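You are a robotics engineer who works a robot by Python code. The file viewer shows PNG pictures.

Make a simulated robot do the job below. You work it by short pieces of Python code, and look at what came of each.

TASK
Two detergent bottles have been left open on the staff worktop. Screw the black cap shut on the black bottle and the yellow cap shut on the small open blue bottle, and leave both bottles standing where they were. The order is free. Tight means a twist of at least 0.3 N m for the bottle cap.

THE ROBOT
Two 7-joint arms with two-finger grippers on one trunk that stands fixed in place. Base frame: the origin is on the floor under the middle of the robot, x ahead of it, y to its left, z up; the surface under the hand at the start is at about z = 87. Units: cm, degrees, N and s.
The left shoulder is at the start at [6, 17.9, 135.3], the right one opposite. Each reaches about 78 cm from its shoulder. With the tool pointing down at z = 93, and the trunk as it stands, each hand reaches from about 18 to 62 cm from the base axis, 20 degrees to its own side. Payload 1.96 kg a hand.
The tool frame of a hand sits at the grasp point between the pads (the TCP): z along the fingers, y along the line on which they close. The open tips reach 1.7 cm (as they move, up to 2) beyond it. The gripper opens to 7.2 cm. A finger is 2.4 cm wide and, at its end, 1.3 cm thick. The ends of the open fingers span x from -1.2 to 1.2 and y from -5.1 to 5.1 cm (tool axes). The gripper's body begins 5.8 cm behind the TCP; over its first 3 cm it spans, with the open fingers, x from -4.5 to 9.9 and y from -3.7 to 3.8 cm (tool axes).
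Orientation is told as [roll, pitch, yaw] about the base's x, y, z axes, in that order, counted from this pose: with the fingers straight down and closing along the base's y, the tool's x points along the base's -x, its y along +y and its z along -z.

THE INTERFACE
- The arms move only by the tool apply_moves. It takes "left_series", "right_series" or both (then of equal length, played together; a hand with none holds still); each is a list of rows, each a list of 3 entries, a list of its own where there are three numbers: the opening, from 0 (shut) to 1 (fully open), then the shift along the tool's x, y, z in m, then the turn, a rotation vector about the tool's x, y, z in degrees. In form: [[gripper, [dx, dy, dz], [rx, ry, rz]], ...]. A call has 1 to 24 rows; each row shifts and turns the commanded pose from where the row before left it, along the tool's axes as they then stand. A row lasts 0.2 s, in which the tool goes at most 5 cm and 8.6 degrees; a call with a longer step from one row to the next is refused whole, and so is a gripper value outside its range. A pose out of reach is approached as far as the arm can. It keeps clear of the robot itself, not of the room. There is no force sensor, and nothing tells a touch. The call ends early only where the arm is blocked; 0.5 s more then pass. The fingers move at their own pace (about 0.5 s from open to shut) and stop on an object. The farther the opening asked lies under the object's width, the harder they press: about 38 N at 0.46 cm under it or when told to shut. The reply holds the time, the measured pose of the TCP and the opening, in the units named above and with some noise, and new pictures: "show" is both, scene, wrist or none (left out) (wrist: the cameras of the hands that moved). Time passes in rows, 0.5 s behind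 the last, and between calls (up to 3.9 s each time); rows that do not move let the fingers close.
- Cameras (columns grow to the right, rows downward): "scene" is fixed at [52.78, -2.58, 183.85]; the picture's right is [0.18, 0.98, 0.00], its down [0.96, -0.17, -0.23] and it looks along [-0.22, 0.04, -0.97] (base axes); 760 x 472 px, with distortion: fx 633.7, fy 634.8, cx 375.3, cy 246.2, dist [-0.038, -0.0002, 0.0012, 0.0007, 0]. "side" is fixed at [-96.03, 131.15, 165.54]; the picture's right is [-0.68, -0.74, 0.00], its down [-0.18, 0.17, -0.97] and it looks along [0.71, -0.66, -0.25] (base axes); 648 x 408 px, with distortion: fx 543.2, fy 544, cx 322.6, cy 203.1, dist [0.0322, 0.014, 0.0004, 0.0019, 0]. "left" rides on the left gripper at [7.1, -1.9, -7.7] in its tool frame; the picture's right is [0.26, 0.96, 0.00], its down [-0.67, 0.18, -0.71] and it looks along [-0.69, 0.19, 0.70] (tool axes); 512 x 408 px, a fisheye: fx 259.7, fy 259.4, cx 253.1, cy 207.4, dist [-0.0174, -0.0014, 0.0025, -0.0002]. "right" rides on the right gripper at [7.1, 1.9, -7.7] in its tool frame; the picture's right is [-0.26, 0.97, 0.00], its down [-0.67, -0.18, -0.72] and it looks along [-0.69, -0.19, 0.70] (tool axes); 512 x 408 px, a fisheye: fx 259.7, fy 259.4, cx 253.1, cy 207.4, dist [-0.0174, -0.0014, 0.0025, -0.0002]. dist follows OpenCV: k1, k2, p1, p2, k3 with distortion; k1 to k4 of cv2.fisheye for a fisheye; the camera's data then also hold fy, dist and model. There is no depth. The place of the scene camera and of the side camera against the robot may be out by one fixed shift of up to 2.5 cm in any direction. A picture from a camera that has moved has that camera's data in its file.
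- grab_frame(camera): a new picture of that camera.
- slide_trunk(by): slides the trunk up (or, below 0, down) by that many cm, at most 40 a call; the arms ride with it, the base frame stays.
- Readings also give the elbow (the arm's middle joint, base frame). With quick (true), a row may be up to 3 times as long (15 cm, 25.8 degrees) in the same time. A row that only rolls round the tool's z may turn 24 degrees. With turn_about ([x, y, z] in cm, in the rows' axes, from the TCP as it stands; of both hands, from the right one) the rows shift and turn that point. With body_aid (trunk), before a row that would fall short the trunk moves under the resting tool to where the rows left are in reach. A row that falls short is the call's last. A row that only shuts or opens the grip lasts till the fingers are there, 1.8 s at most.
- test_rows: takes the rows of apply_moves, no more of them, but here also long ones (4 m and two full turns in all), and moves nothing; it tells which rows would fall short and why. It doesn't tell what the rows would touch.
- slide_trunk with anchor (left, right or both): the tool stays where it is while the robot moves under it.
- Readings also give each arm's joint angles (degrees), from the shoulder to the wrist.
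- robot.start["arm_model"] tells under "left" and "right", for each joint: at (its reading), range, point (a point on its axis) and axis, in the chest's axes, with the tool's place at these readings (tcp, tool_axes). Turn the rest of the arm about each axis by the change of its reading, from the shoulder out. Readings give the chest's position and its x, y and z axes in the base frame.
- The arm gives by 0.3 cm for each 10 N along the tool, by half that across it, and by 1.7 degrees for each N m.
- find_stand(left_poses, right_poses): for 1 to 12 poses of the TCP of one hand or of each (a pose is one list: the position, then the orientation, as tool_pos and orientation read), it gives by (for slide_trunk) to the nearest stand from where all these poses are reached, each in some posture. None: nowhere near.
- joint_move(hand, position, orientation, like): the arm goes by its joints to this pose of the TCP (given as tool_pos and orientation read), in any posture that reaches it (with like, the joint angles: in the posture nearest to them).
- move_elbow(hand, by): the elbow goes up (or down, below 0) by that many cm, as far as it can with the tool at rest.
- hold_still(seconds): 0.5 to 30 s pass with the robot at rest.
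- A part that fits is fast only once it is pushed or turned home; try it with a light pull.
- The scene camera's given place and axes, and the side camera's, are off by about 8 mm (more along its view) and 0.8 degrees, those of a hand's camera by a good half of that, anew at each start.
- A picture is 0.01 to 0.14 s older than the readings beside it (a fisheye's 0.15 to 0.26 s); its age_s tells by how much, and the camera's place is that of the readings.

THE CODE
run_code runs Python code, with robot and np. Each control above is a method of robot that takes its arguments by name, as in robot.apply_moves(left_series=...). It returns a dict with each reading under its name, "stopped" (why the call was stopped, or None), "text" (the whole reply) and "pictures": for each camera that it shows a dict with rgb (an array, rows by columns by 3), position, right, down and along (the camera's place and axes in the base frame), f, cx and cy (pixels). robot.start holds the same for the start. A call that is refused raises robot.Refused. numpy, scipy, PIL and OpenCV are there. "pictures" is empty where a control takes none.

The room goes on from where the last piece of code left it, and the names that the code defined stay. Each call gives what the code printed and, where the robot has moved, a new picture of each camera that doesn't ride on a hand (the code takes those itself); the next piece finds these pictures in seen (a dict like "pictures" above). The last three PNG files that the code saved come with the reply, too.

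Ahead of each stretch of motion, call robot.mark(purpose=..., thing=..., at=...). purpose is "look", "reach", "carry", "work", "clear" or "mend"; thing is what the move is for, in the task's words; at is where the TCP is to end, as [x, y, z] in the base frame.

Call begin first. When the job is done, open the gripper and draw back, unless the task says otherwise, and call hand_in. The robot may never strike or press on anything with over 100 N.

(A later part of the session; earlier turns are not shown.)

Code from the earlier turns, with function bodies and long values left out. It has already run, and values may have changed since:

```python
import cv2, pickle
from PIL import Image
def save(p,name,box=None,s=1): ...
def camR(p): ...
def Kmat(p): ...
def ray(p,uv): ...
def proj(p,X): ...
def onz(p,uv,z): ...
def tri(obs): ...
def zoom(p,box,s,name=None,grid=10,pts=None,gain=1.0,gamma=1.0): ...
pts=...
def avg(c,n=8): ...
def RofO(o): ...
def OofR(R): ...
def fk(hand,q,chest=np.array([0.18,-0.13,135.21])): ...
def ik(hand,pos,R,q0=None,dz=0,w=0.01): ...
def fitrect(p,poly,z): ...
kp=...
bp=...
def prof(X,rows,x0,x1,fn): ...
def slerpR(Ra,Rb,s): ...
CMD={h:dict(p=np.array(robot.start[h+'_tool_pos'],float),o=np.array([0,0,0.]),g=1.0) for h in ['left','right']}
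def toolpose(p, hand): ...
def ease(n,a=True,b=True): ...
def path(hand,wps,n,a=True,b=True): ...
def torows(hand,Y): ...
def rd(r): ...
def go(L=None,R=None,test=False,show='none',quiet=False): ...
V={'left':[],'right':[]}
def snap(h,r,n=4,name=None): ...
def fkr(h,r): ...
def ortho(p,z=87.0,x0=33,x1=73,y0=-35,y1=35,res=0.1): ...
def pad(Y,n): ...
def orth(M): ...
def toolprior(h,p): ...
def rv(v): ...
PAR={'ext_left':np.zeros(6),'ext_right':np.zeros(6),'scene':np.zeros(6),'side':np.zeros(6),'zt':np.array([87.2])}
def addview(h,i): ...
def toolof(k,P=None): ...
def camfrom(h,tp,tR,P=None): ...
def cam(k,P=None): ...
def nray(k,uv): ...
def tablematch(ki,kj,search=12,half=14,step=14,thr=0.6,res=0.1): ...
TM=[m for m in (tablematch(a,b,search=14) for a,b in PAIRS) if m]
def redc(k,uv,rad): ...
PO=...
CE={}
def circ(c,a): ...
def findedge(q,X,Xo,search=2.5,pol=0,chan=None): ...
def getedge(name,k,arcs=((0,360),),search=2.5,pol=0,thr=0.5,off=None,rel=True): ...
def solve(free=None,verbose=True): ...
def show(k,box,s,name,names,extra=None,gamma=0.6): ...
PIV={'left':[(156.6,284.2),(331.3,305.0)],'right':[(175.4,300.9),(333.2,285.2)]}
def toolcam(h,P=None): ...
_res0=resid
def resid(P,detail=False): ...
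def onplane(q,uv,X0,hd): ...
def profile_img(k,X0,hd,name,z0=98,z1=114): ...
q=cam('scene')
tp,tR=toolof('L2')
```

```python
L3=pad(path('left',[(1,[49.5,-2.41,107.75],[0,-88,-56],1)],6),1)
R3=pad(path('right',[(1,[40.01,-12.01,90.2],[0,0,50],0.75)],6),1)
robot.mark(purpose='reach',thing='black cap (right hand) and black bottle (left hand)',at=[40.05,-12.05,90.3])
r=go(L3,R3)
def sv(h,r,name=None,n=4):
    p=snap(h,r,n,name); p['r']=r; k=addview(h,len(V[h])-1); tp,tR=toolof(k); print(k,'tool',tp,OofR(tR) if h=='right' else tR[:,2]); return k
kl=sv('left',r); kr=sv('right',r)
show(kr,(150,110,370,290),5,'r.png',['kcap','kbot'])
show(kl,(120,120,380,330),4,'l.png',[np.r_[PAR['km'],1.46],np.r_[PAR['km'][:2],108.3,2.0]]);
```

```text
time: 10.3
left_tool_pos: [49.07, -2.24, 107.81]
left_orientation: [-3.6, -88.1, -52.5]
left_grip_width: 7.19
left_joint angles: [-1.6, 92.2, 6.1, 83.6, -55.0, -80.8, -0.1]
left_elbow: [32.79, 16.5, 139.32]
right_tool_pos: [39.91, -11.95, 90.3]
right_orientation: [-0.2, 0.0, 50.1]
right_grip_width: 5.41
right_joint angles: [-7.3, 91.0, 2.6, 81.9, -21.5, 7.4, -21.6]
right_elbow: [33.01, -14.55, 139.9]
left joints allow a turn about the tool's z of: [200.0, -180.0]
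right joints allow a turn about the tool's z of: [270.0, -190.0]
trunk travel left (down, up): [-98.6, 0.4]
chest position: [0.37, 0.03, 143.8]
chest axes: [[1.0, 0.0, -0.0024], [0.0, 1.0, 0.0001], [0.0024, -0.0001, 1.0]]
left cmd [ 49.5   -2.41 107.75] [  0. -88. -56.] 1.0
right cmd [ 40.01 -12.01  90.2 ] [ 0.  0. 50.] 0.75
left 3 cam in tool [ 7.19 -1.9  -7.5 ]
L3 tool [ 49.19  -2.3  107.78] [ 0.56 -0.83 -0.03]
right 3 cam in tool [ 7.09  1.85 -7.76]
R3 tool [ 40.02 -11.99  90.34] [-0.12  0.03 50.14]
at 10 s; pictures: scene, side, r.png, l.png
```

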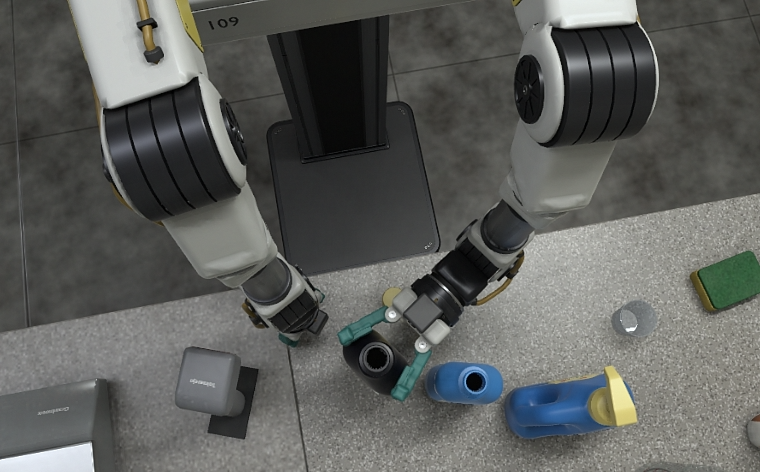

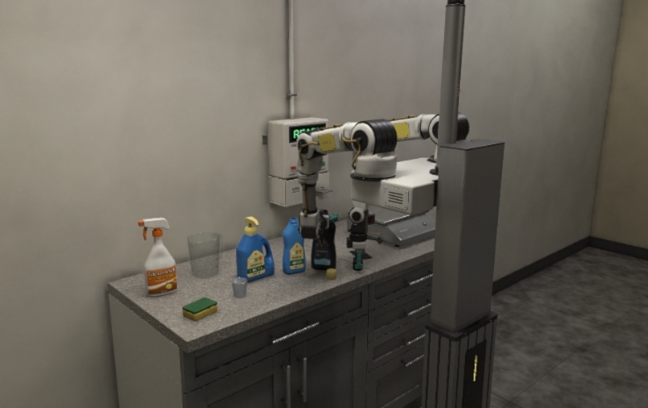

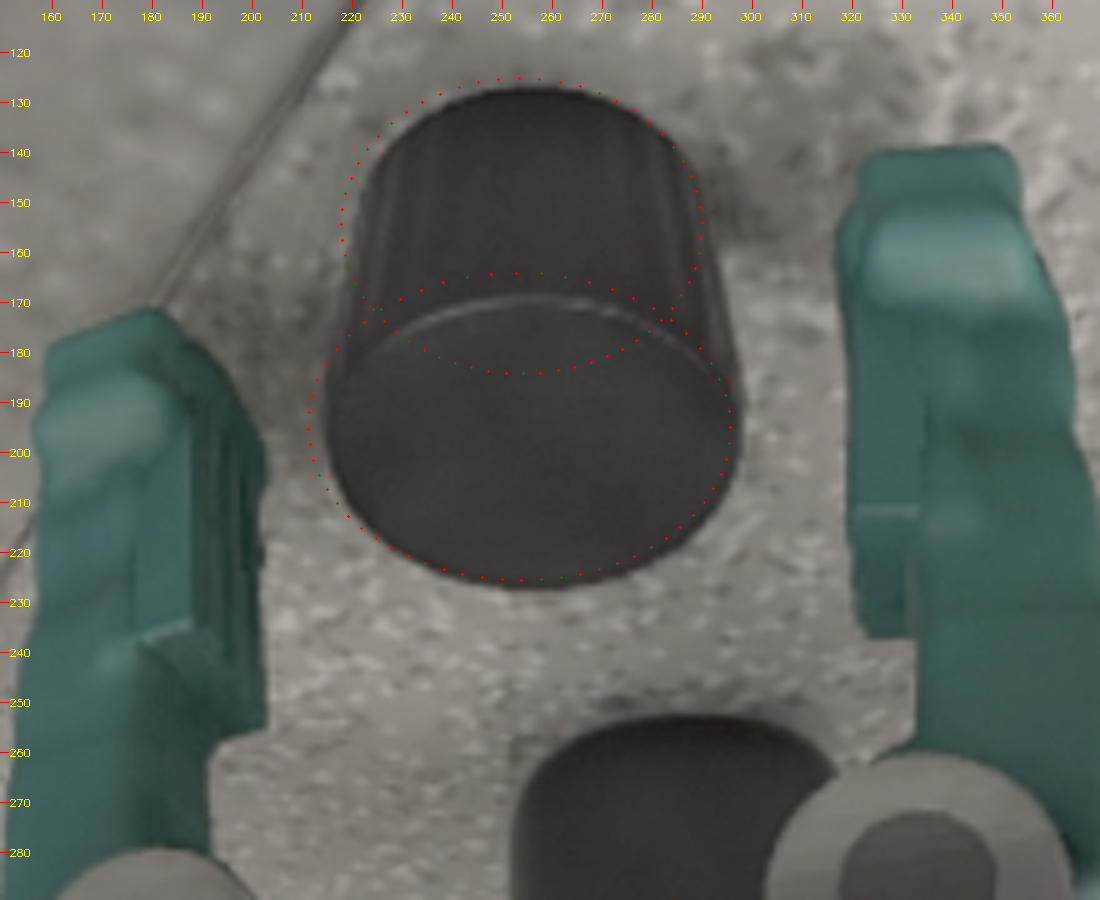

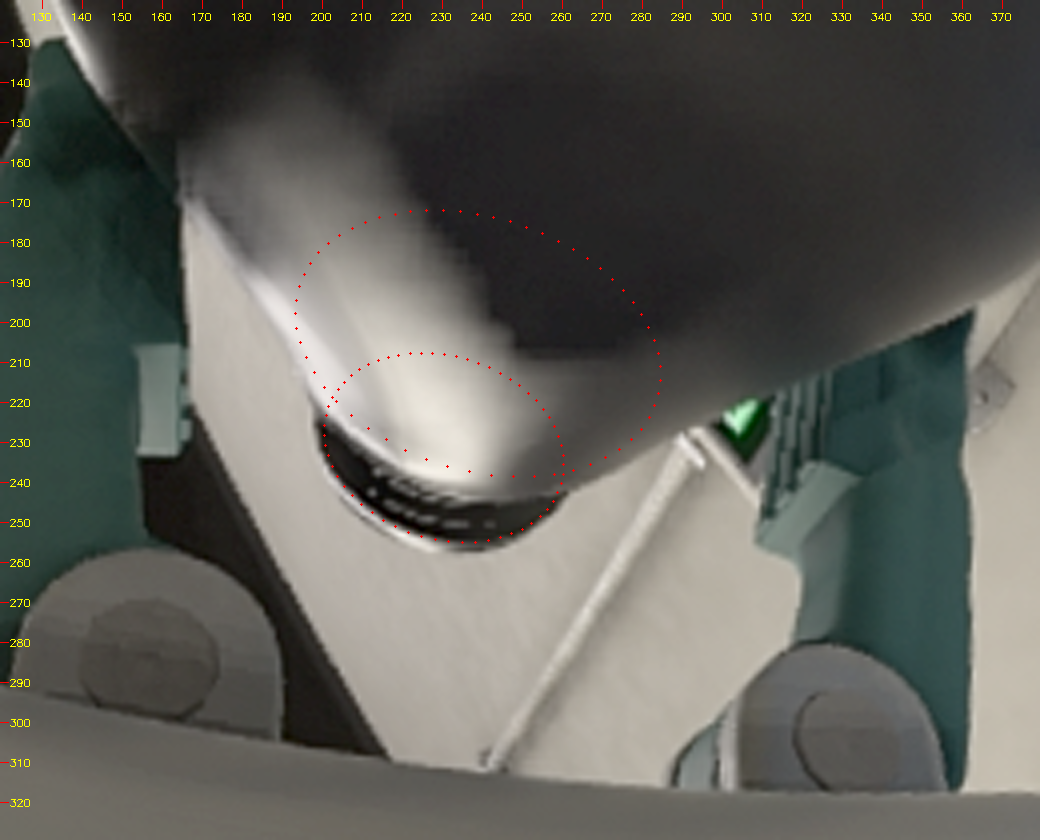

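```python
getedge('kcap','R3',((100,261),),pol=1,search=4.5);getedge('kbot','R3',((-65,66),),pol=1,search=4.5)
TM+= [m for m in (tablematch(a,b,search=8,step=10) for a,b in [('R2','R3'),('R1','R3')]) if m]
solve()
tp,tR=toolof('R3'); print('cap in tool',(PAR['kcap'][:3]-tp)@tR,(PAR['kbot'][:3]-tp)@tR, tp, OofR(tR))
tp,tR=toolof('L3'); print('mouth in left tool',(PAR['km']-tp)@tR)
show('R3',(150,110,370,290),5,'r.png',['kcap','kbot'])
zoom(seen['scene'],(320,280,480,420),7,'a.png',gamma=0.7);
```

```text
R2 R3 421 of 443 shift [0.01 0.09] span [ 37.2 -26.8] [67.2 32.2]
R1 R3 372 of 380 shift [0.01 0.02] span [ 37.2 -26.8] [67.2 32.2]
ext_left [-0.    0.29 -0.12  0.02  0.03 -0.14] +- [0.08 0.03 0.08 0.08 0.09 0.12]
ext_right [ 0.62  0.07 -0.47  0.36 -0.06 -0.27] +- [0.07 0.03 0.08 0.06 0.07 0.12]
scene [ 0.05 -0.75 -0.61  0.   -0.2  -0.45] +- [0.22 0.18 0.16 0.11 0.14 0.11]
side [ 0.03  0.07 -0.38 -0.01  0.38  0.17] +- [1.06 1.03 1.09 0.34 0.36 0.3 ]
zt [86.97] +- [0.1]
L0 [0.01 0.04 0.06 0.02 0.   0.01] +- [0.06 0.05 0.06 0.07 0.07 0.06]
L1 [ 0.01 -0.04 -0.01 -0.02 -0.01 -0.02] +- [0.05 0.05 0.05 0.07 0.07 0.06]
L2 [-0.04 -0.01 -0.03  0.01  0.    0.01] +- [0.06 0.05 0.06 0.08 0.08 0.08]
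R0 [ 0.04  0.05 -0.03 -0.03 -0.1   0.05] +- [0.05 0.05 0.05 0.06 0.08 0.05]
R1 [-0.04  0.02 -0.   -0.02 -0.07  0.05] +- [0.04 0.04 0.03 0.05 0.06 0.05]
R2 [ 0.01  0.03  0.02 -0.33  0.03 -0.19] +- [0.04 0.05 0.04 0.06 0.06 0.05]
dotb [51.27  9.08 98.18] +- [0.09 0.06 0.09]
dotB [56.12 24.31 97.55] +- [0.15 0.12 0.13]
btn [ 80.05 -13.32 120.77] +- [0.26 0.16 0.12]
kcap [ 40.05 -12.03  90.3    1.84] +- [0.06 0.05 0.1  0.02]
ycap [40.05  1.94 90.06  1.7 ] +- [0.07 0.06 0.16 0.05]
kbot [ 40.05 -12.02  87.01   1.92] +- [0.07 0.05 0.12 0.02]
piv [ 0.79  2.52 -4.89] +- [0.12 0.03 0.08]
km [ 49.13  -2.46 110.19] +- [0.07 0.06 0.11]
bm [ 53.85   8.35 108.07] +- [0.07 0.06 0.09]
L3 [-0. -0. -0.  0.  0.  0.] +- [0.07 0.07 0.07 0.08 0.08 0.08]
R3 [ 0.   -0.13  0.    0.07  0.16  0.01] +- [0.04 0.05 0.05 0.06 0.06 0.05]
{'prior': 0.82, ('T', 'R0', 'R1'): 0.07, ('T', 'R1', 'R2'): 0.1, ('T', 'R0', 'R2'): 0.13, ('T', 'L0', 'R0'): 0.1, ('T', 'L0', 'R1'): 0.07, ('T', 'scene', 'R0'): 0.11, ('T', 'scene', 'R1'): 0.11, ('T', 'scene', 'L0'): 0.07, ('T', 'scene', 'R2'): 0.24, ('T', 'L0', 'L1'): 0.18, ('T', 'scene', 'L1'): 0.17, ('T', 'R2', 'R3'): 0.08, ('T', 'R1', 'R3'): 0.08, 'dotb': 0.21, 'dotB': 0.11, 'btn': 0.08, 'km': 0.29, 'bm': 0.29, ('kcap', 'R2'): 0.22, ('kbot', 'R2'): 0.11, ('kcap', 'R1'): 0.22, ('kbot', 'R1'): 0.16, ('ycap', 'R1'): 0.17, ('kcap', 'L0'): 0.57, ('kbot', 'L0'): 0.18, ('ycap', 'L0'): 0.11, ('kcap', 'R0'): 0.32, ('ycap', 'R0'): 0.13, ('kcap', 'R3'): 0.29, ('kbot', 'R3'): 0.18, 'pivs': 0.37, 'pivscene': 0.42}
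cap in tool [-0.08  0.04  0.04] [-0.09  0.03  3.33] [ 40.02 -12.11  90.34] [ 0.05  0.08 50.15]
mouth in left tool [-2.41 -0.14  0.02]
at 10 s; pictures: r.png, a.png
```

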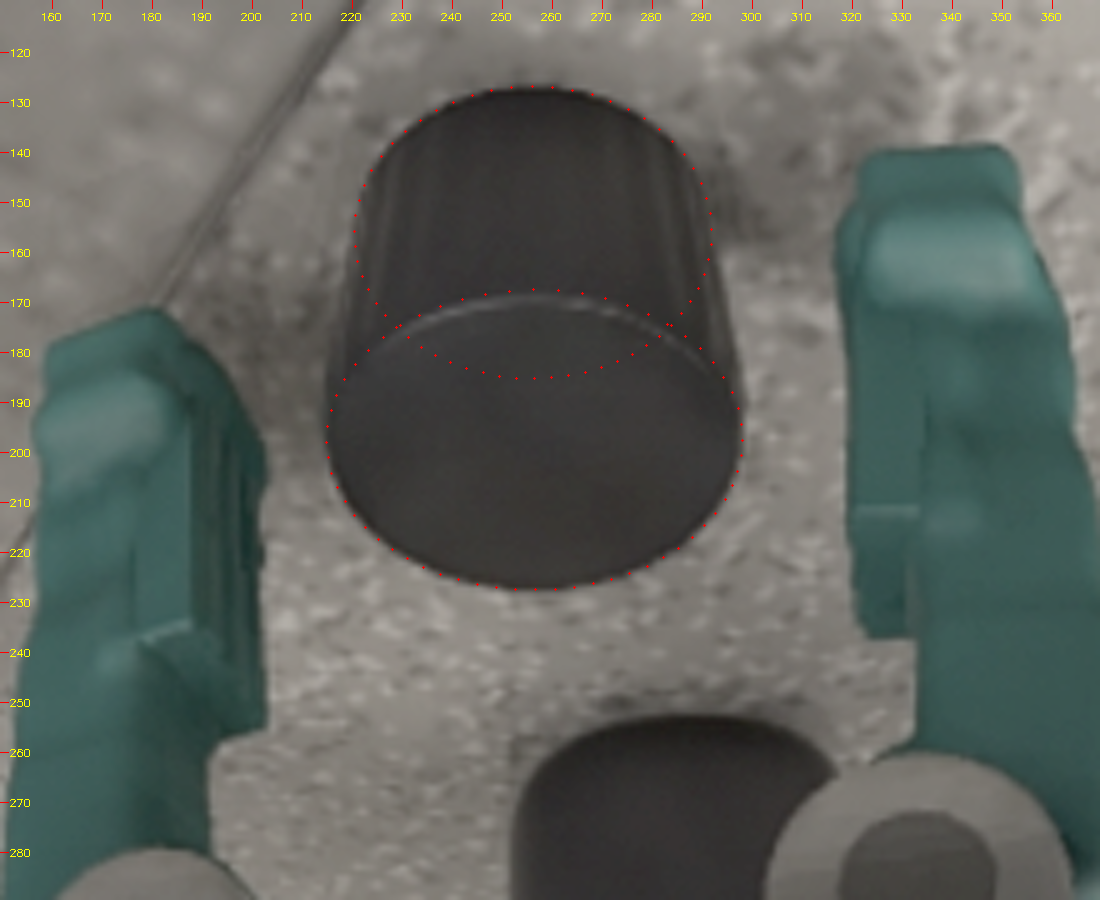

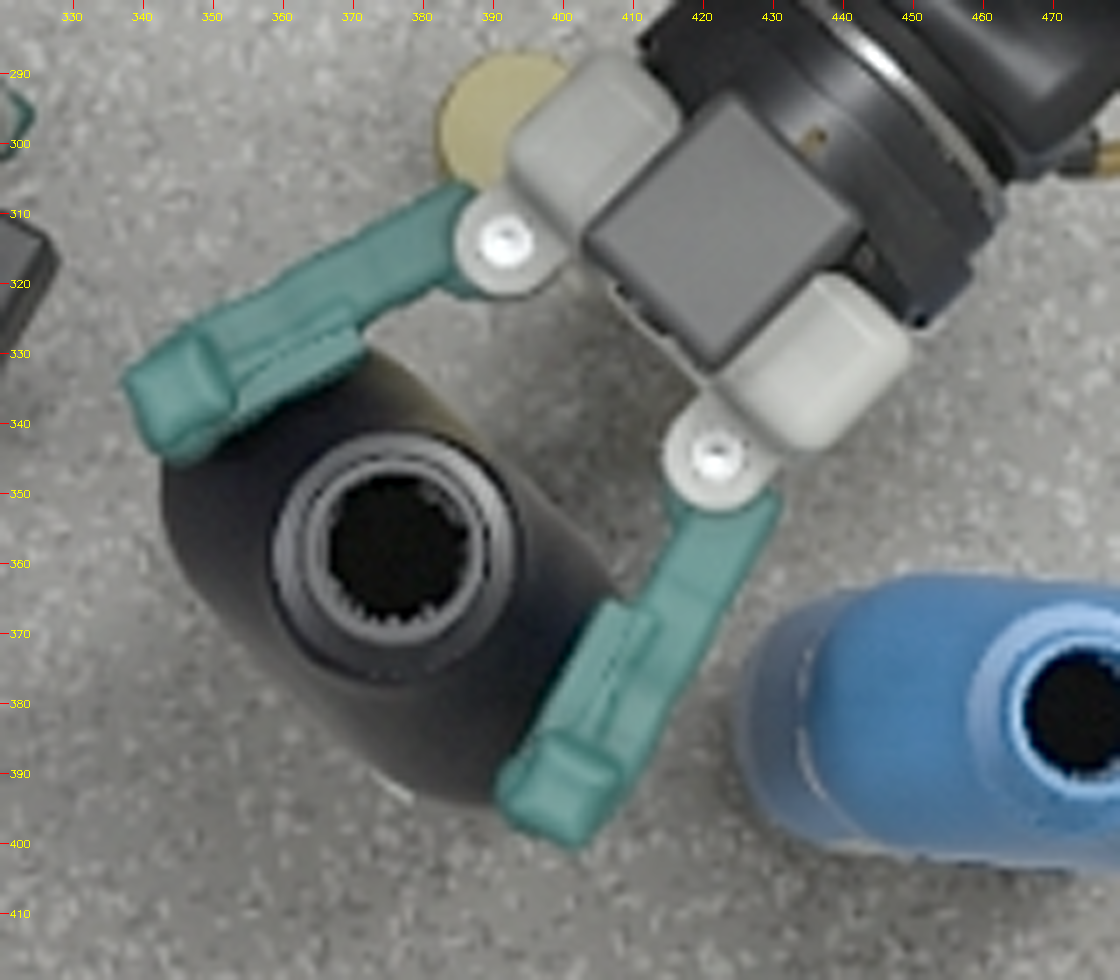

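```python
def shifted(h,d,g):
    c=CMD[h]; return np.r_[c['p']+RofO(c['o'])@np.array(d,float),c['o'],g]
l=shifted('left',[0,-0.15,0],0); rr=shifted('right',[-0.08,0.04,0],0)
L4=np.array([l]*5); R4=np.array([rr]*5); L4[0,6]=0.92; L4[1,6]=0.82; R4[0,6]=0.62; R4[1,6]=0.52
r=go(L4,R4)
kl=sv('left',r); kr=sv('right',r)
show(kr,(150,110,370,290),5,'r.png',['kcap','kbot'])
show(kl,(120,120,380,330),4,'l.png',[np.r_[PAR['km'],1.46],np.r_[PAR['km'][:2],108.3,2.0]]);
S1=avg('scene',4); zoom(S1,(320,280,480,420),7,'a.png',gamma=0.7);
```

```text
time: 13.1
left_tool_pos: [49.21, -2.5, 108.77]
left_orientation: [8.2, -88.6, -64.5]
left_grip_width: 3.23
left_joint angles: [-1.7, 90.8, 6.3, 84.8, -54.8, -80.8, -0.2]
left_elbow: [32.8, 16.59, 140.07]
right_tool_pos: [40.05, -11.85, 90.26]
right_orientation: [-0.1, 0.1, 50.1]
right_grip_width: 3.85
right_joint angles: [-6.9, 91.5, 3.1, 80.7, -21.5, 8.4, -22.0]
right_elbow: [32.63, -14.31, 139.72]
left joints allow a turn about the tool's z of: [200.0, -180.0]
right joints allow a turn about the tool's z of: [270.0, -190.0]
trunk travel left (down, up): [-98.6, 0.4]
chest position: [0.0, -0.01, 143.79]
chest axes: [[1.0, 0.0, 0.0004], [0.0, 1.0, -0.0002], [-0.0004, 0.0002, 1.0]]
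left cmd [ 49.38  -2.49 107.75] [  0. -88. -56.] 0.0
right cmd [ 40.03 -11.92  90.2 ] [ 0.  0. 50.] 0.0
left 4 cam in tool [ 7.14 -2.09 -7.78]
L4 tool [ 49.14  -2.52 108.73] [ 0.56 -0.83 -0.03]
right 4 cam in tool [ 7.04  1.92 -7.75]
R4 tool [ 40.1  -11.88  90.31] [ 0.01  0.06 50.08]
at 13 s; pictures: scene, side, r.png, l.png, a.png
```

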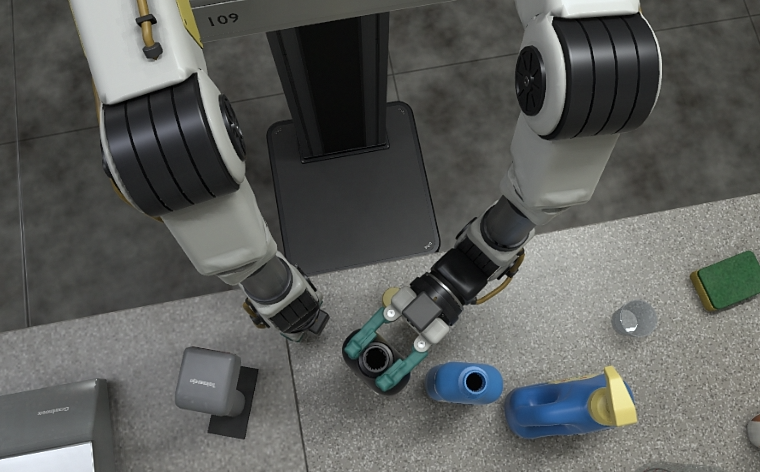

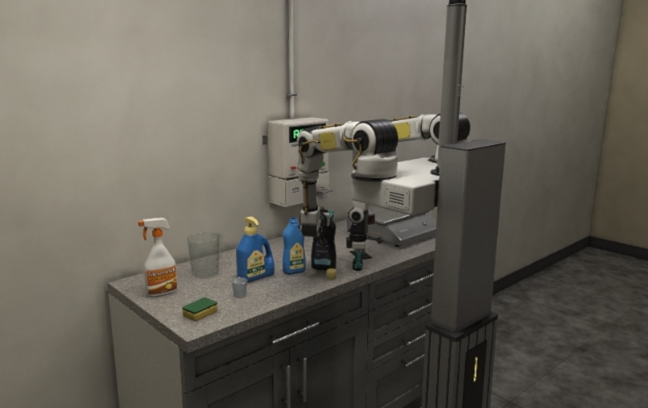

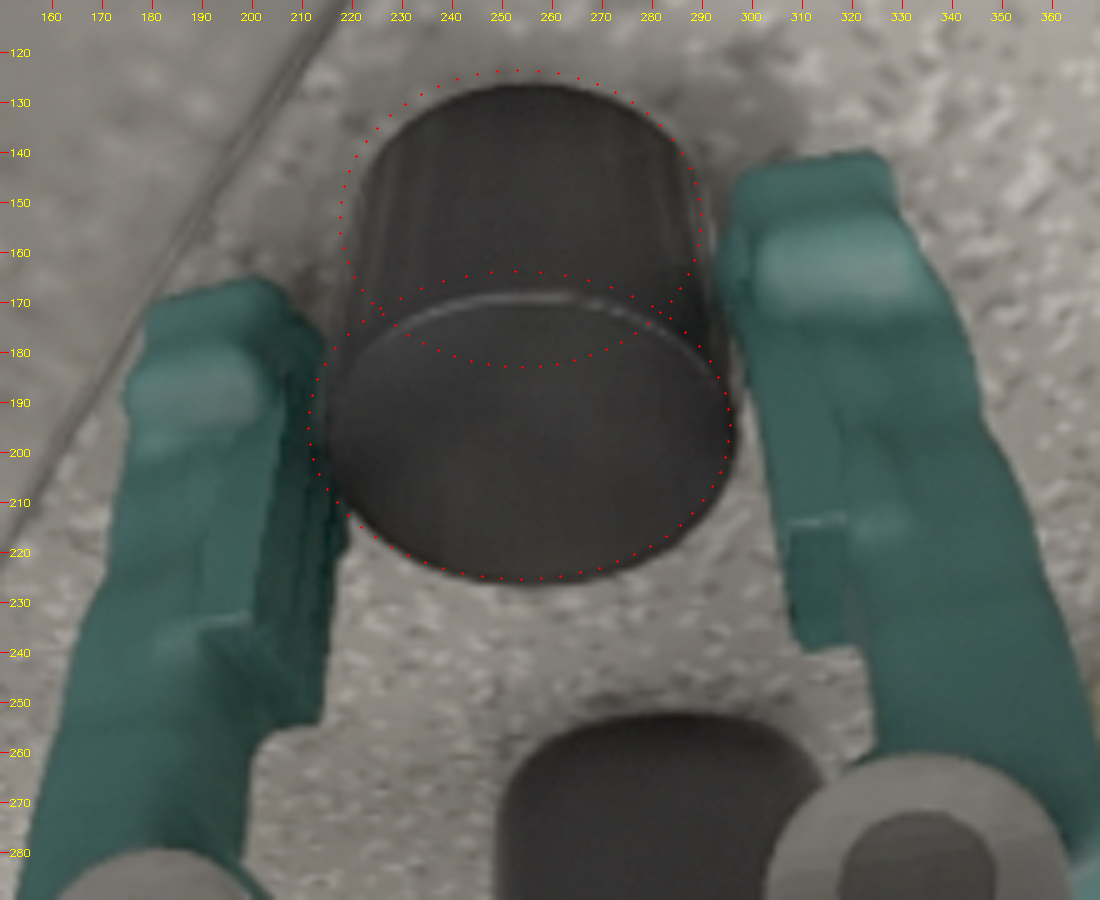

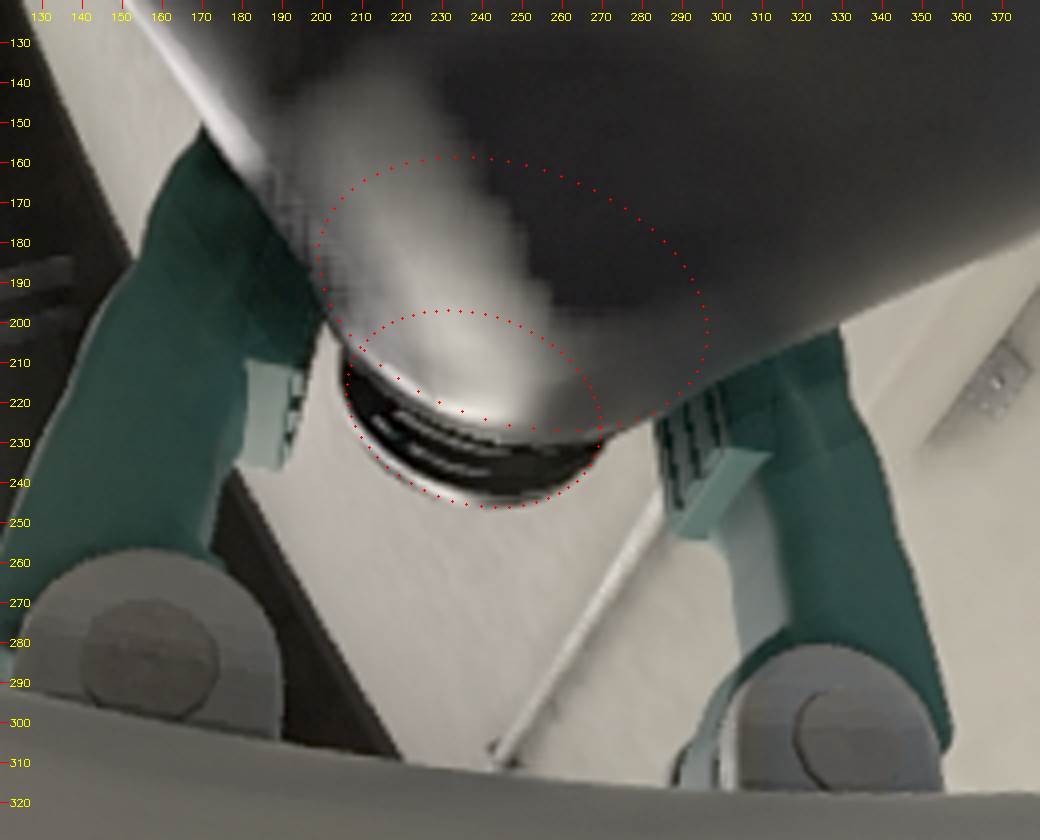

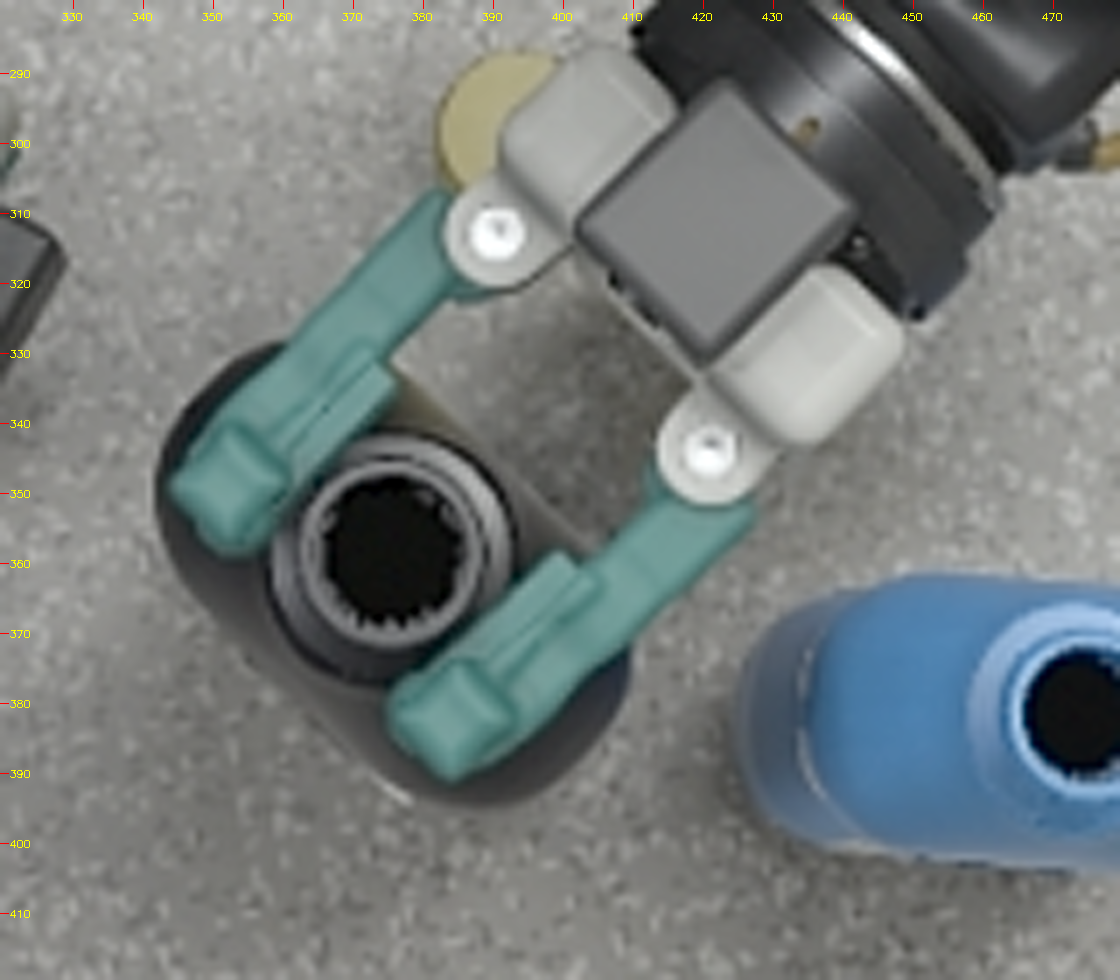

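```python
R5=pad(path('right',[(0.55,[39.9,-12.0,103],[0,0,70],0),(1,[41.3,-10.7,113],[0,0,108],0)],10),1)
c=CMD['left']; L5=np.array([np.r_[c['p'],c['o'],g] for g in [0.45,0.5,0.55,0.6,0.6,0.6,0.6,0.6,0.6,0.6,0.6]])
go(L5,R5,test=True)
robot.mark(purpose='carry',thing='black cap',at=[49.1,-2.5,112.5])
r=go(L5,R5)
kl=sv('left',r); kr=sv('right',r,'r.png')
show(kl,(120,120,380,330),4,'l.png',[np.r_[PAR['km'],1.46],np.r_[PAR['km'][:2],108.3,2.0]]);
```

```text
left_series 11 max step 0.0 0.0
right_series 11 max step 0.0299 10.3
every row is in reach
Traceback (most recent call last):
  File "code24", line 6, in <module>
    r=go(L5,R5)
  File "code6", line 35, in go
    r=robot.apply_moves(show=show,**kw)
Refused: row 7 steps farther than a row can; nothing moved
at 13 s; pictures: scene, side
```

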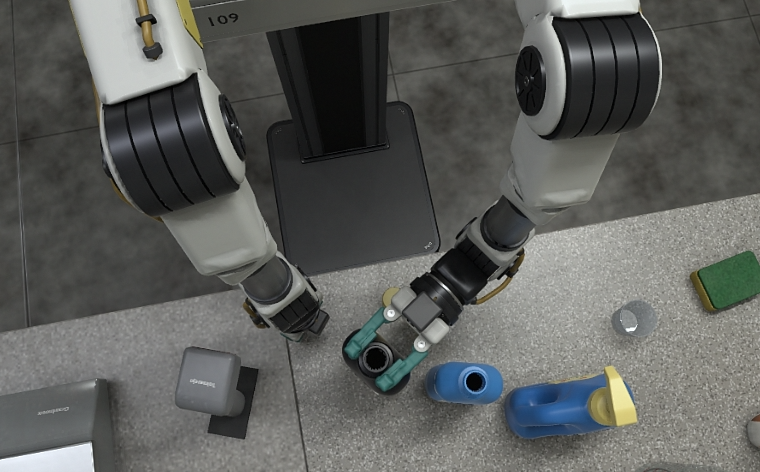

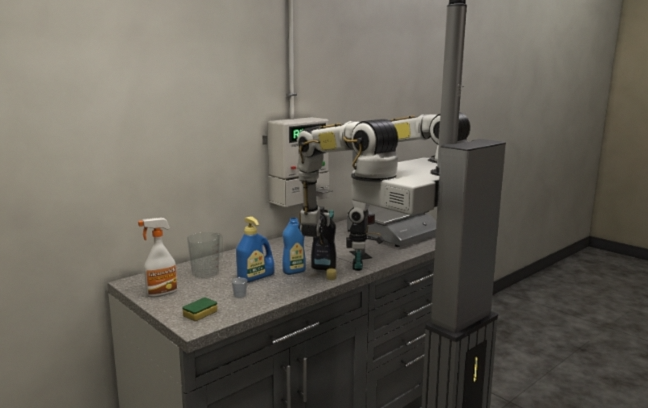

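```python
R5=pad(path('right',[(0.55,[39.9,-12.0,103],[0,0,76],0),(1,[41.3,-10.7,113],[0,0,108],0)],11),1)
c=CMD['left']; L5=np.array([np.r_[c['p'],c['o'],g] for g in [0.45,0.5,0.55]+[0.6]*9])
r=go(L5,R5)
kl=sv('left',r); kr=sv('right',r,'r.png')
show(kl,(120,120,380,330),4,'l.png',[np.r_[PAR['km'],1.46],np.r_[PAR['km'][:2],108.3,2.0]]);
```

```text
time: 16.3
left_tool_pos: [49.17, -2.43, 108.25]
left_orientation: [-2.1, -88.2, -54.2]
left_grip_width: 4.41
left_joint angles: [-1.7, 91.4, 6.2, 84.3, -55.0, -80.7, -0.1]
left_elbow: [32.72, 16.83, 139.92]
right_tool_pos: [41.31, -10.7, 113.14]
right_orientation: [-0.2, 0.2, 108.2]
right_grip_width: 3.85
right_joint angles: [8.6, 48.5, 21.7, 114.1, -41.5, 24.8, -63.4]
right_elbow: [28.31, -19.9, 159.33]
left joints allow a turn about the tool's z of: [200.0, -180.0]
right joints allow a turn about the tool's z of: [320.0, -130.0]
trunk travel left (down, up): [-98.6, 0.4]
chest position: [0.25, -0.05, 143.75]
chest axes: [[1.0, 0.0, -0.0012], [0.0, 1.0, -0.0001], [0.0012, 0.0001, 1.0]]
left cmd [ 49.38  -2.49 107.75] [  0. -88. -56.] 0.6
right cmd [ 41.3 -10.7 113. ] [  0.   0. 108.] 0.0
left 5 cam in tool [ 7.07 -2.21 -7.55]
L5 tool [ 49.15  -2.55 108.24] [ 0.55 -0.83 -0.03]
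right 5 cam in tool [ 7.15  1.81 -7.68]
R5 tool [ 41.4  -10.72 113.13] [ -0.24   0.15 108.2 ]
at 16 s; pictures: scene, side, r.png, l.png
```

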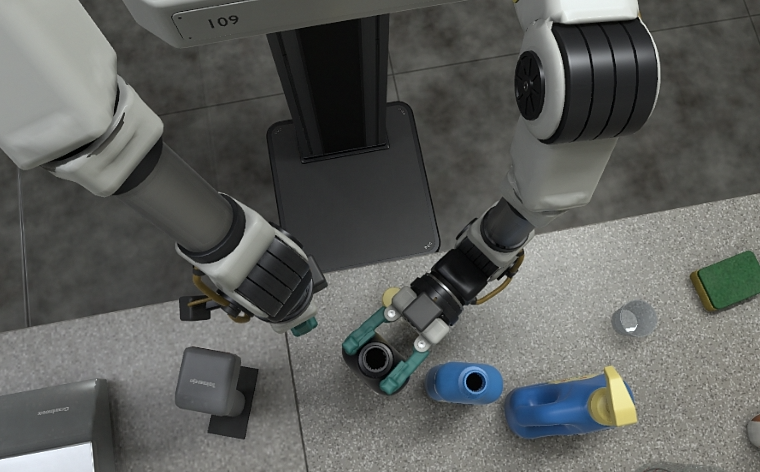

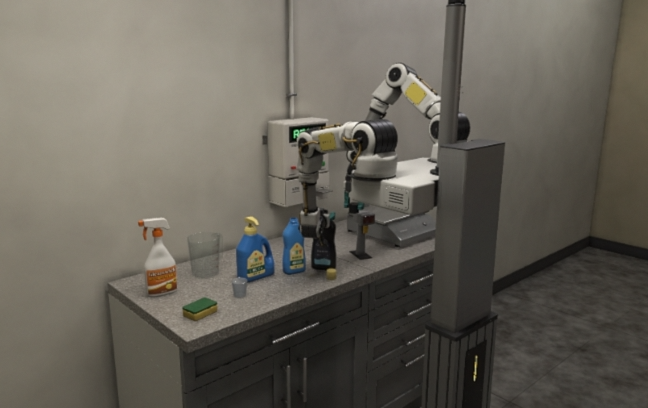

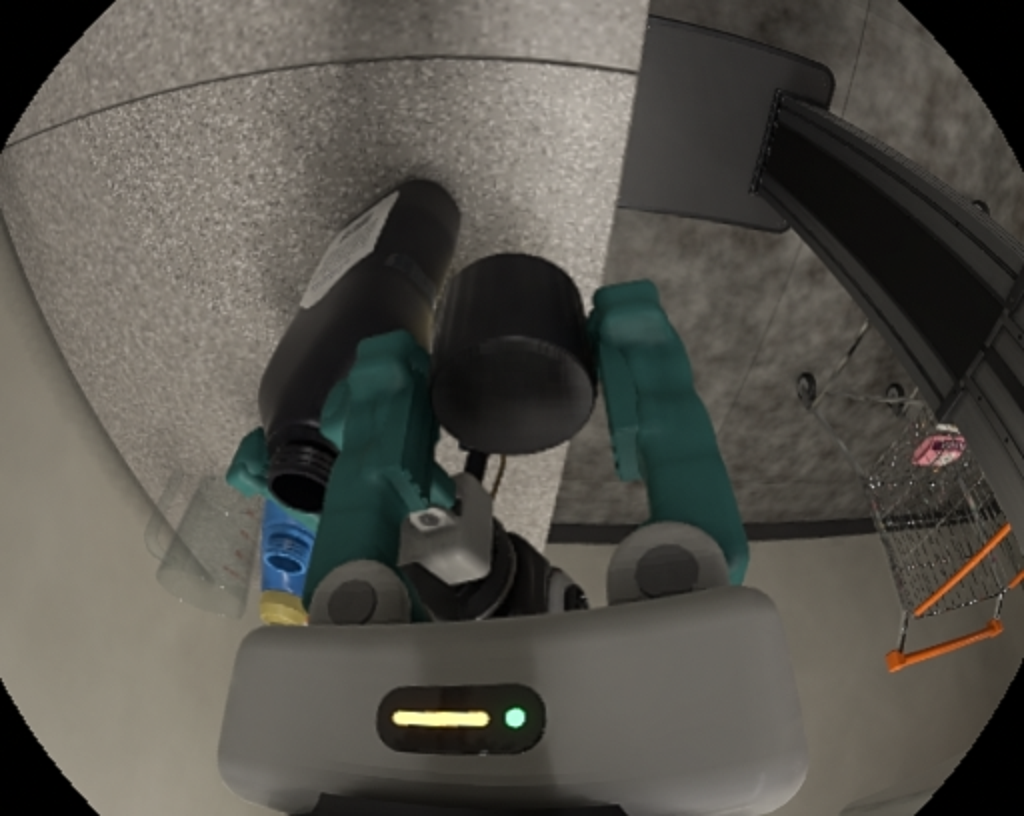

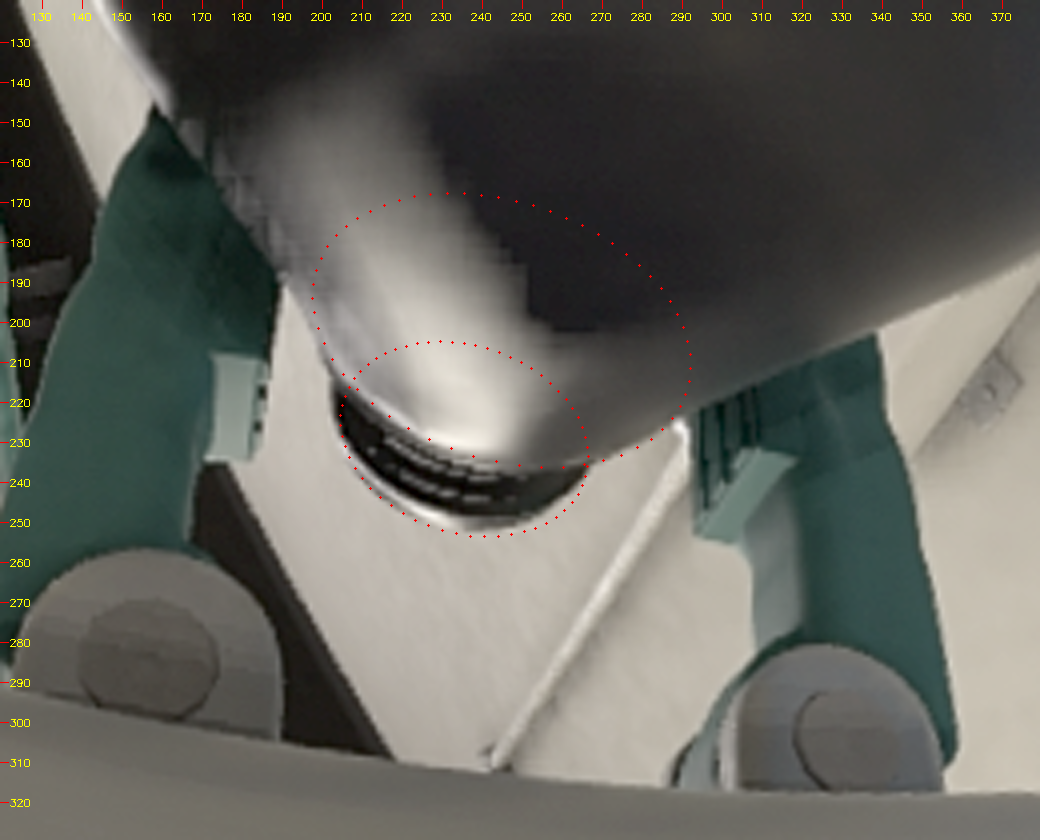

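```python
R6=pad(path('right',[(0.4,[43.6,-8.4,116.5],[0,0,143],0),(1,[49.1,-2.46,118],[0,0,195],0)],14),1)
c=CMD['left']; L6=np.array([np.r_[c['p']-[0,0,dz],c['o'],g] for g,dz in [(0.66,0),(0.72,0),(0.775,0.05),(0.775,0.15),(0.775,0.3),(0.775,0.42)]+[(0.775,0.5)]*9])
go(L6,R6,test=True)
r=go(L6,R6)
kl=sv('left',r); kr=sv('right',r,'r.png',n=6)
show(kl,(120,120,380,330),4,'l.png',[np.r_[PAR['km'],1.46],np.r_[PAR['km'][:2],108.3,2.0]]);
```

```text
left_series 15 max step 0.0015 0.0
right_series 15 max step 0.0126 7.4
every row is in reach
time: 19.7
left_tool_pos: [49.15, -2.47, 107.73]
left_orientation: [1.3, -88.0, -57.2]
left_grip_width: 5.67
left_joint angles: [-1.8, 92.9, 6.3, 82.9, -54.6, -80.5, -0.4]
left_elbow: [32.92, 16.53, 139.13]
right_tool_pos: [49.15, -2.35, 118.17]
right_orientation: [0.0, 0.1, -165.1]
right_grip_width: 3.85
right_joint angles: [9.4, 58.4, 39.7, 90.3, -46.5, 48.6, -146.1]
right_elbow: [30.45, -19.58, 155.92]
left joints allow a turn about the tool's z of: [200.0, -180.0]
right joints allow a turn about the tool's z of: [360.0, -30.0]
trunk travel left (down, up): [-98.6, 0.4]
chest position: [0.35, -0.06, 144.04]
chest axes: [[1.0, 0.0, -0.0018], [0.0, 1.0, -0.0001], [0.0018, 0.0001, 1.0]]
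left cmd [ 49.38  -2.49 107.25] [  0. -88. -56.] 0.775
right cmd [ 49.1   -2.46 118.  ] [  0.   0. 195.] 0.0
left 6 cam in tool [ 7.12 -2.03 -7.68]
L6 tool [ 49.18  -2.53 107.71] [ 0.56 -0.83 -0.04]
right 6 cam in tool [ 7.14  2.02 -7.69]
R6 tool [ 49.26  -2.45 118.19] [   0.      0.14 -165.11]
at 20 s; pictures: scene, side, r.png, l.png
```

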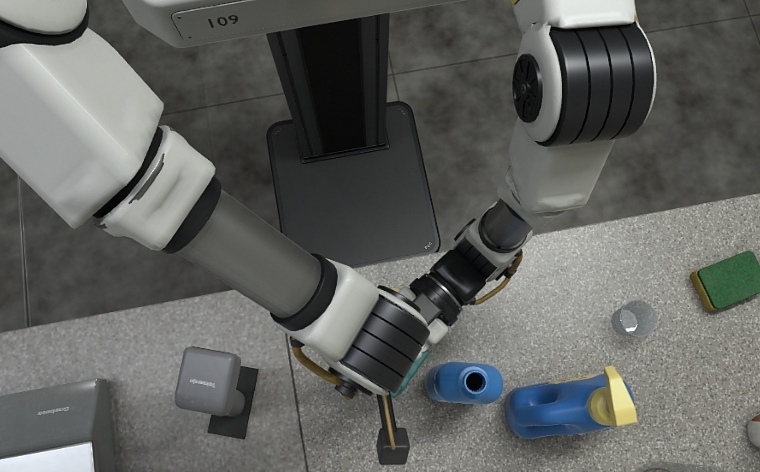

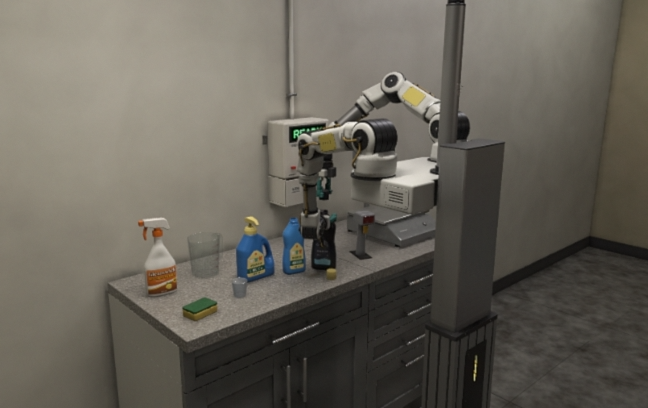

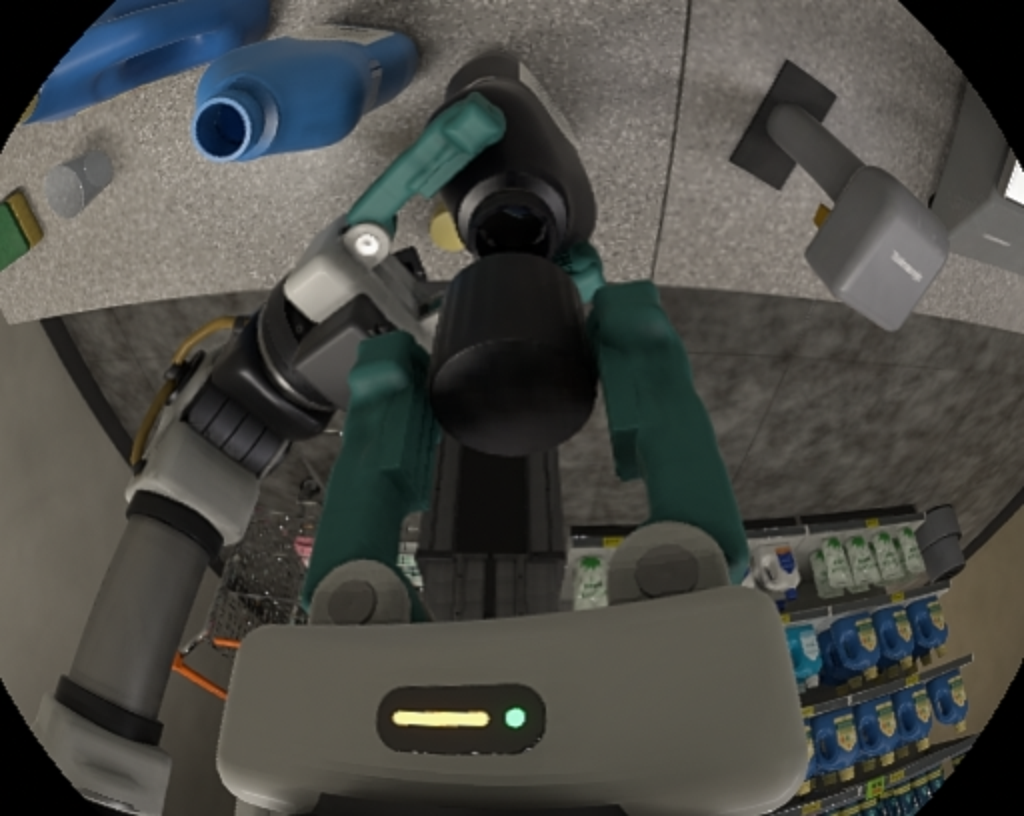

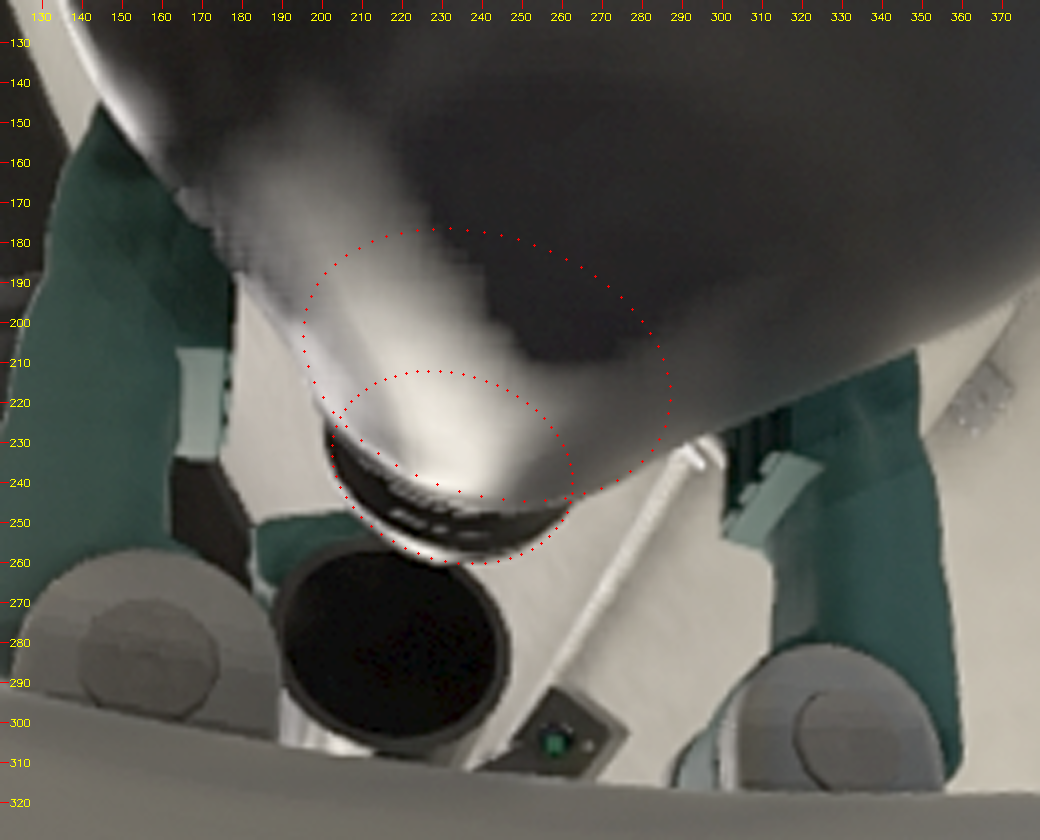

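```python
TM+= [m for m in (tablematch(a,b,search=8,step=12) for a,b in [('R5','R1'),('R5','R0'),('R6','R0'),('R6','R1'),('R6','R5'),('R4','R3')]) if m]
PAR['bmouth']=np.r_[PAR['bm'],1.35]
solve(free=[k for k in PAR if k not in('L3','L4','L5','L6','bmouth')])
show('R6',(80,20,330,240),5,'a.png',['bmouth',np.r_[PAR['km'],1.46],np.r_[PAR['km'][:2],108.55,2.0]],gamma=0.5)
show('R5',(110,190,200,300),8,'b.png',['bmouth',np.r_[PAR['km'],1.46]],gamma=0.5);
```

```text
R5 R1 239 of 239 shift [ 0.03 -0.06] span [ 37.2 -18.2] [67.2 32.2]
R5 R0 225 of 225 shift [ 0.03 -0.05] span [ 37.2 -20.6] [67.2  5.8]
R6 R0 269 of 269 shift [-0.01 -0.04] span [ 37.2 -27.8] [57.6 32.2]
R6 R1 312 of 312 shift [-0.01 -0.08] span [ 37.2 -27.8] [57.6 32.2]
R6 R5 107 of 107 shift [-0.05  0.01] span [ 37.2 -18.2] [57.6 32.2]
R4 R3 324 of 342 shift [-0.15  0.06] span [ 37.2 -26.6] [67.2 32.2]
ext_left [ 0.04  0.29 -0.12  0.   -0.   -0.13] +- [0.06 0.03 0.07 0.07 0.09 0.11]
ext_right [ 0.67  0.07 -0.48  0.38 -0.1  -0.29] +- [0.04 0.03 0.08 0.04 0.05 0.11]
scene [-0.02 -0.7  -0.52 -0.01 -0.25 -0.45] +- [0.22 0.17 0.15 0.1  0.13 0.11]
side [-0.02  0.12 -0.36 -0.    0.38  0.17] +- [1.06 1.03 1.09 0.34 0.36 0.3 ]
zt [86.95] +- [0.09]
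L0 [0.01 0.08 0.07 0.01 0.   0.02] +- [0.06 0.06 0.05 0.07 0.07 0.06]
L1 [ 0.02 -0.02  0.01 -0.01 -0.01 -0.02] +- [0.05 0.05 0.04 0.06 0.07 0.06]
L2 [-0.04  0.01 -0.01  0.02  0.    0.01] +- [0.06 0.05 0.06 0.08 0.08 0.08]
R0 [ 0.04  0.07 -0.   -0.02 -0.11  0.03] +- [0.05 0.05 0.04 0.05 0.07 0.04]
R1 [-0.02  0.05 -0.01 -0.02 -0.05  0.03] +- [0.04 0.04 0.03 0.04 0.05 0.04]
R2 [ 0.03  0.07  0.   -0.35  0.06 -0.21] +- [0.03 0.04 0.04 0.04 0.05 0.04]
dotb [51.28  9.11 98.17] +- [0.08 0.05 0.08]
dotB [56.12 24.35 97.55] +- [0.15 0.11 0.13]
btn [ 80.08 -13.32 120.8 ] +- [0.26 0.15 0.12]
kcap [ 40.04 -12.01  90.28   1.84] +- [0.04 0.04 0.09 0.02]
ycap [40.05  1.97 90.05  1.7 ] +- [0.05 0.05 0.16 0.05]
kbot [ 40.05 -12.01  86.99   1.93] +- [0.05 0.04 0.11 0.02]
piv [ 0.82  2.52 -4.9 ] +- [0.1  0.03 0.08]
km [ 49.12  -2.42 110.21] +- [0.06 0.06 0.11]
bm [ 53.85   8.39 108.08] +- [0.06 0.06 0.09]
R3 [ 0.02 -0.08 -0.02  0.05  0.2  -0.01] +- [0.03 0.04 0.04 0.04 0.05 0.04]
R4 [-0.18 -0.06  0.06 -0.05 -0.03  0.06] +- [0.04 0.04 0.04 0.04 0.05 0.05]
R5 [ 0.08 -0.05 -0.01  0.06  0.08  0.01] +- [0.05 0.04 0.04 0.06 0.07 0.04]
R6 [-0.04 -0.06 -0.11  0.03 -0.01  0.01] +- [0.06 0.05 0.04 0.06 0.07 0.04]
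{'prior': 0.81, ('T', 'R0', 'R1'): 0.07, ('T', 'R1', 'R2'): 0.1, ('T', 'R0', 'R2'): 0.13, ('T', 'L0', 'R0'): 0.1, ('T', 'L0', 'R1'): 0.08, ('T', 'scene', 'R0'): 0.1, ('T', 'scene', 'R1'): 0.11, ('T', 'scene', 'L0'): 0.07, ('T', 'scene', 'R2'): 0.24, ('T', 'L0', 'L1'): 0.17, ('T', 'scene', 'L1'): 0.17, ('T', 'R2', 'R3'): 0.08, ('T', 'R1', 'R3'): 0.08, ('T', 'R5', 'R1'): 0.12, ('T', 'R5', 'R0'): 0.12, ('T', 'R6', 'R0'): 0.08, ('T', 'R6', 'R1'): 0.08, ('T', 'R6', 'R5'): 0.2, ('T', 'R4', 'R3'): 0.08, 'dotb': 0.23, 'dotB': 0.11, 'btn': 0.11, 'km': 0.31, 'bm': 0.29, ('kcap', 'R2'): 0.22, ('kbot', 'R2'): 0.11, ('kcap', 'R1'): 0.22, ('kbot', 'R1'): 0.17, ('ycap', 'R1'): 0.17, ('kcap', 'L0'): 0.57, ('kbot', 'L0'): 0.18, ('ycap', 'L0'): 0.11, ('kcap', 'R0'): 0.32, ('ycap', 'R0'): 0.13, ('kcap', 'R3'): 0.28, ('kbot', 'R3'): 0.18, 'pivs': 0.37, 'pivscene': 0.4}
at 20 s; pictures: a.png, b.png
```

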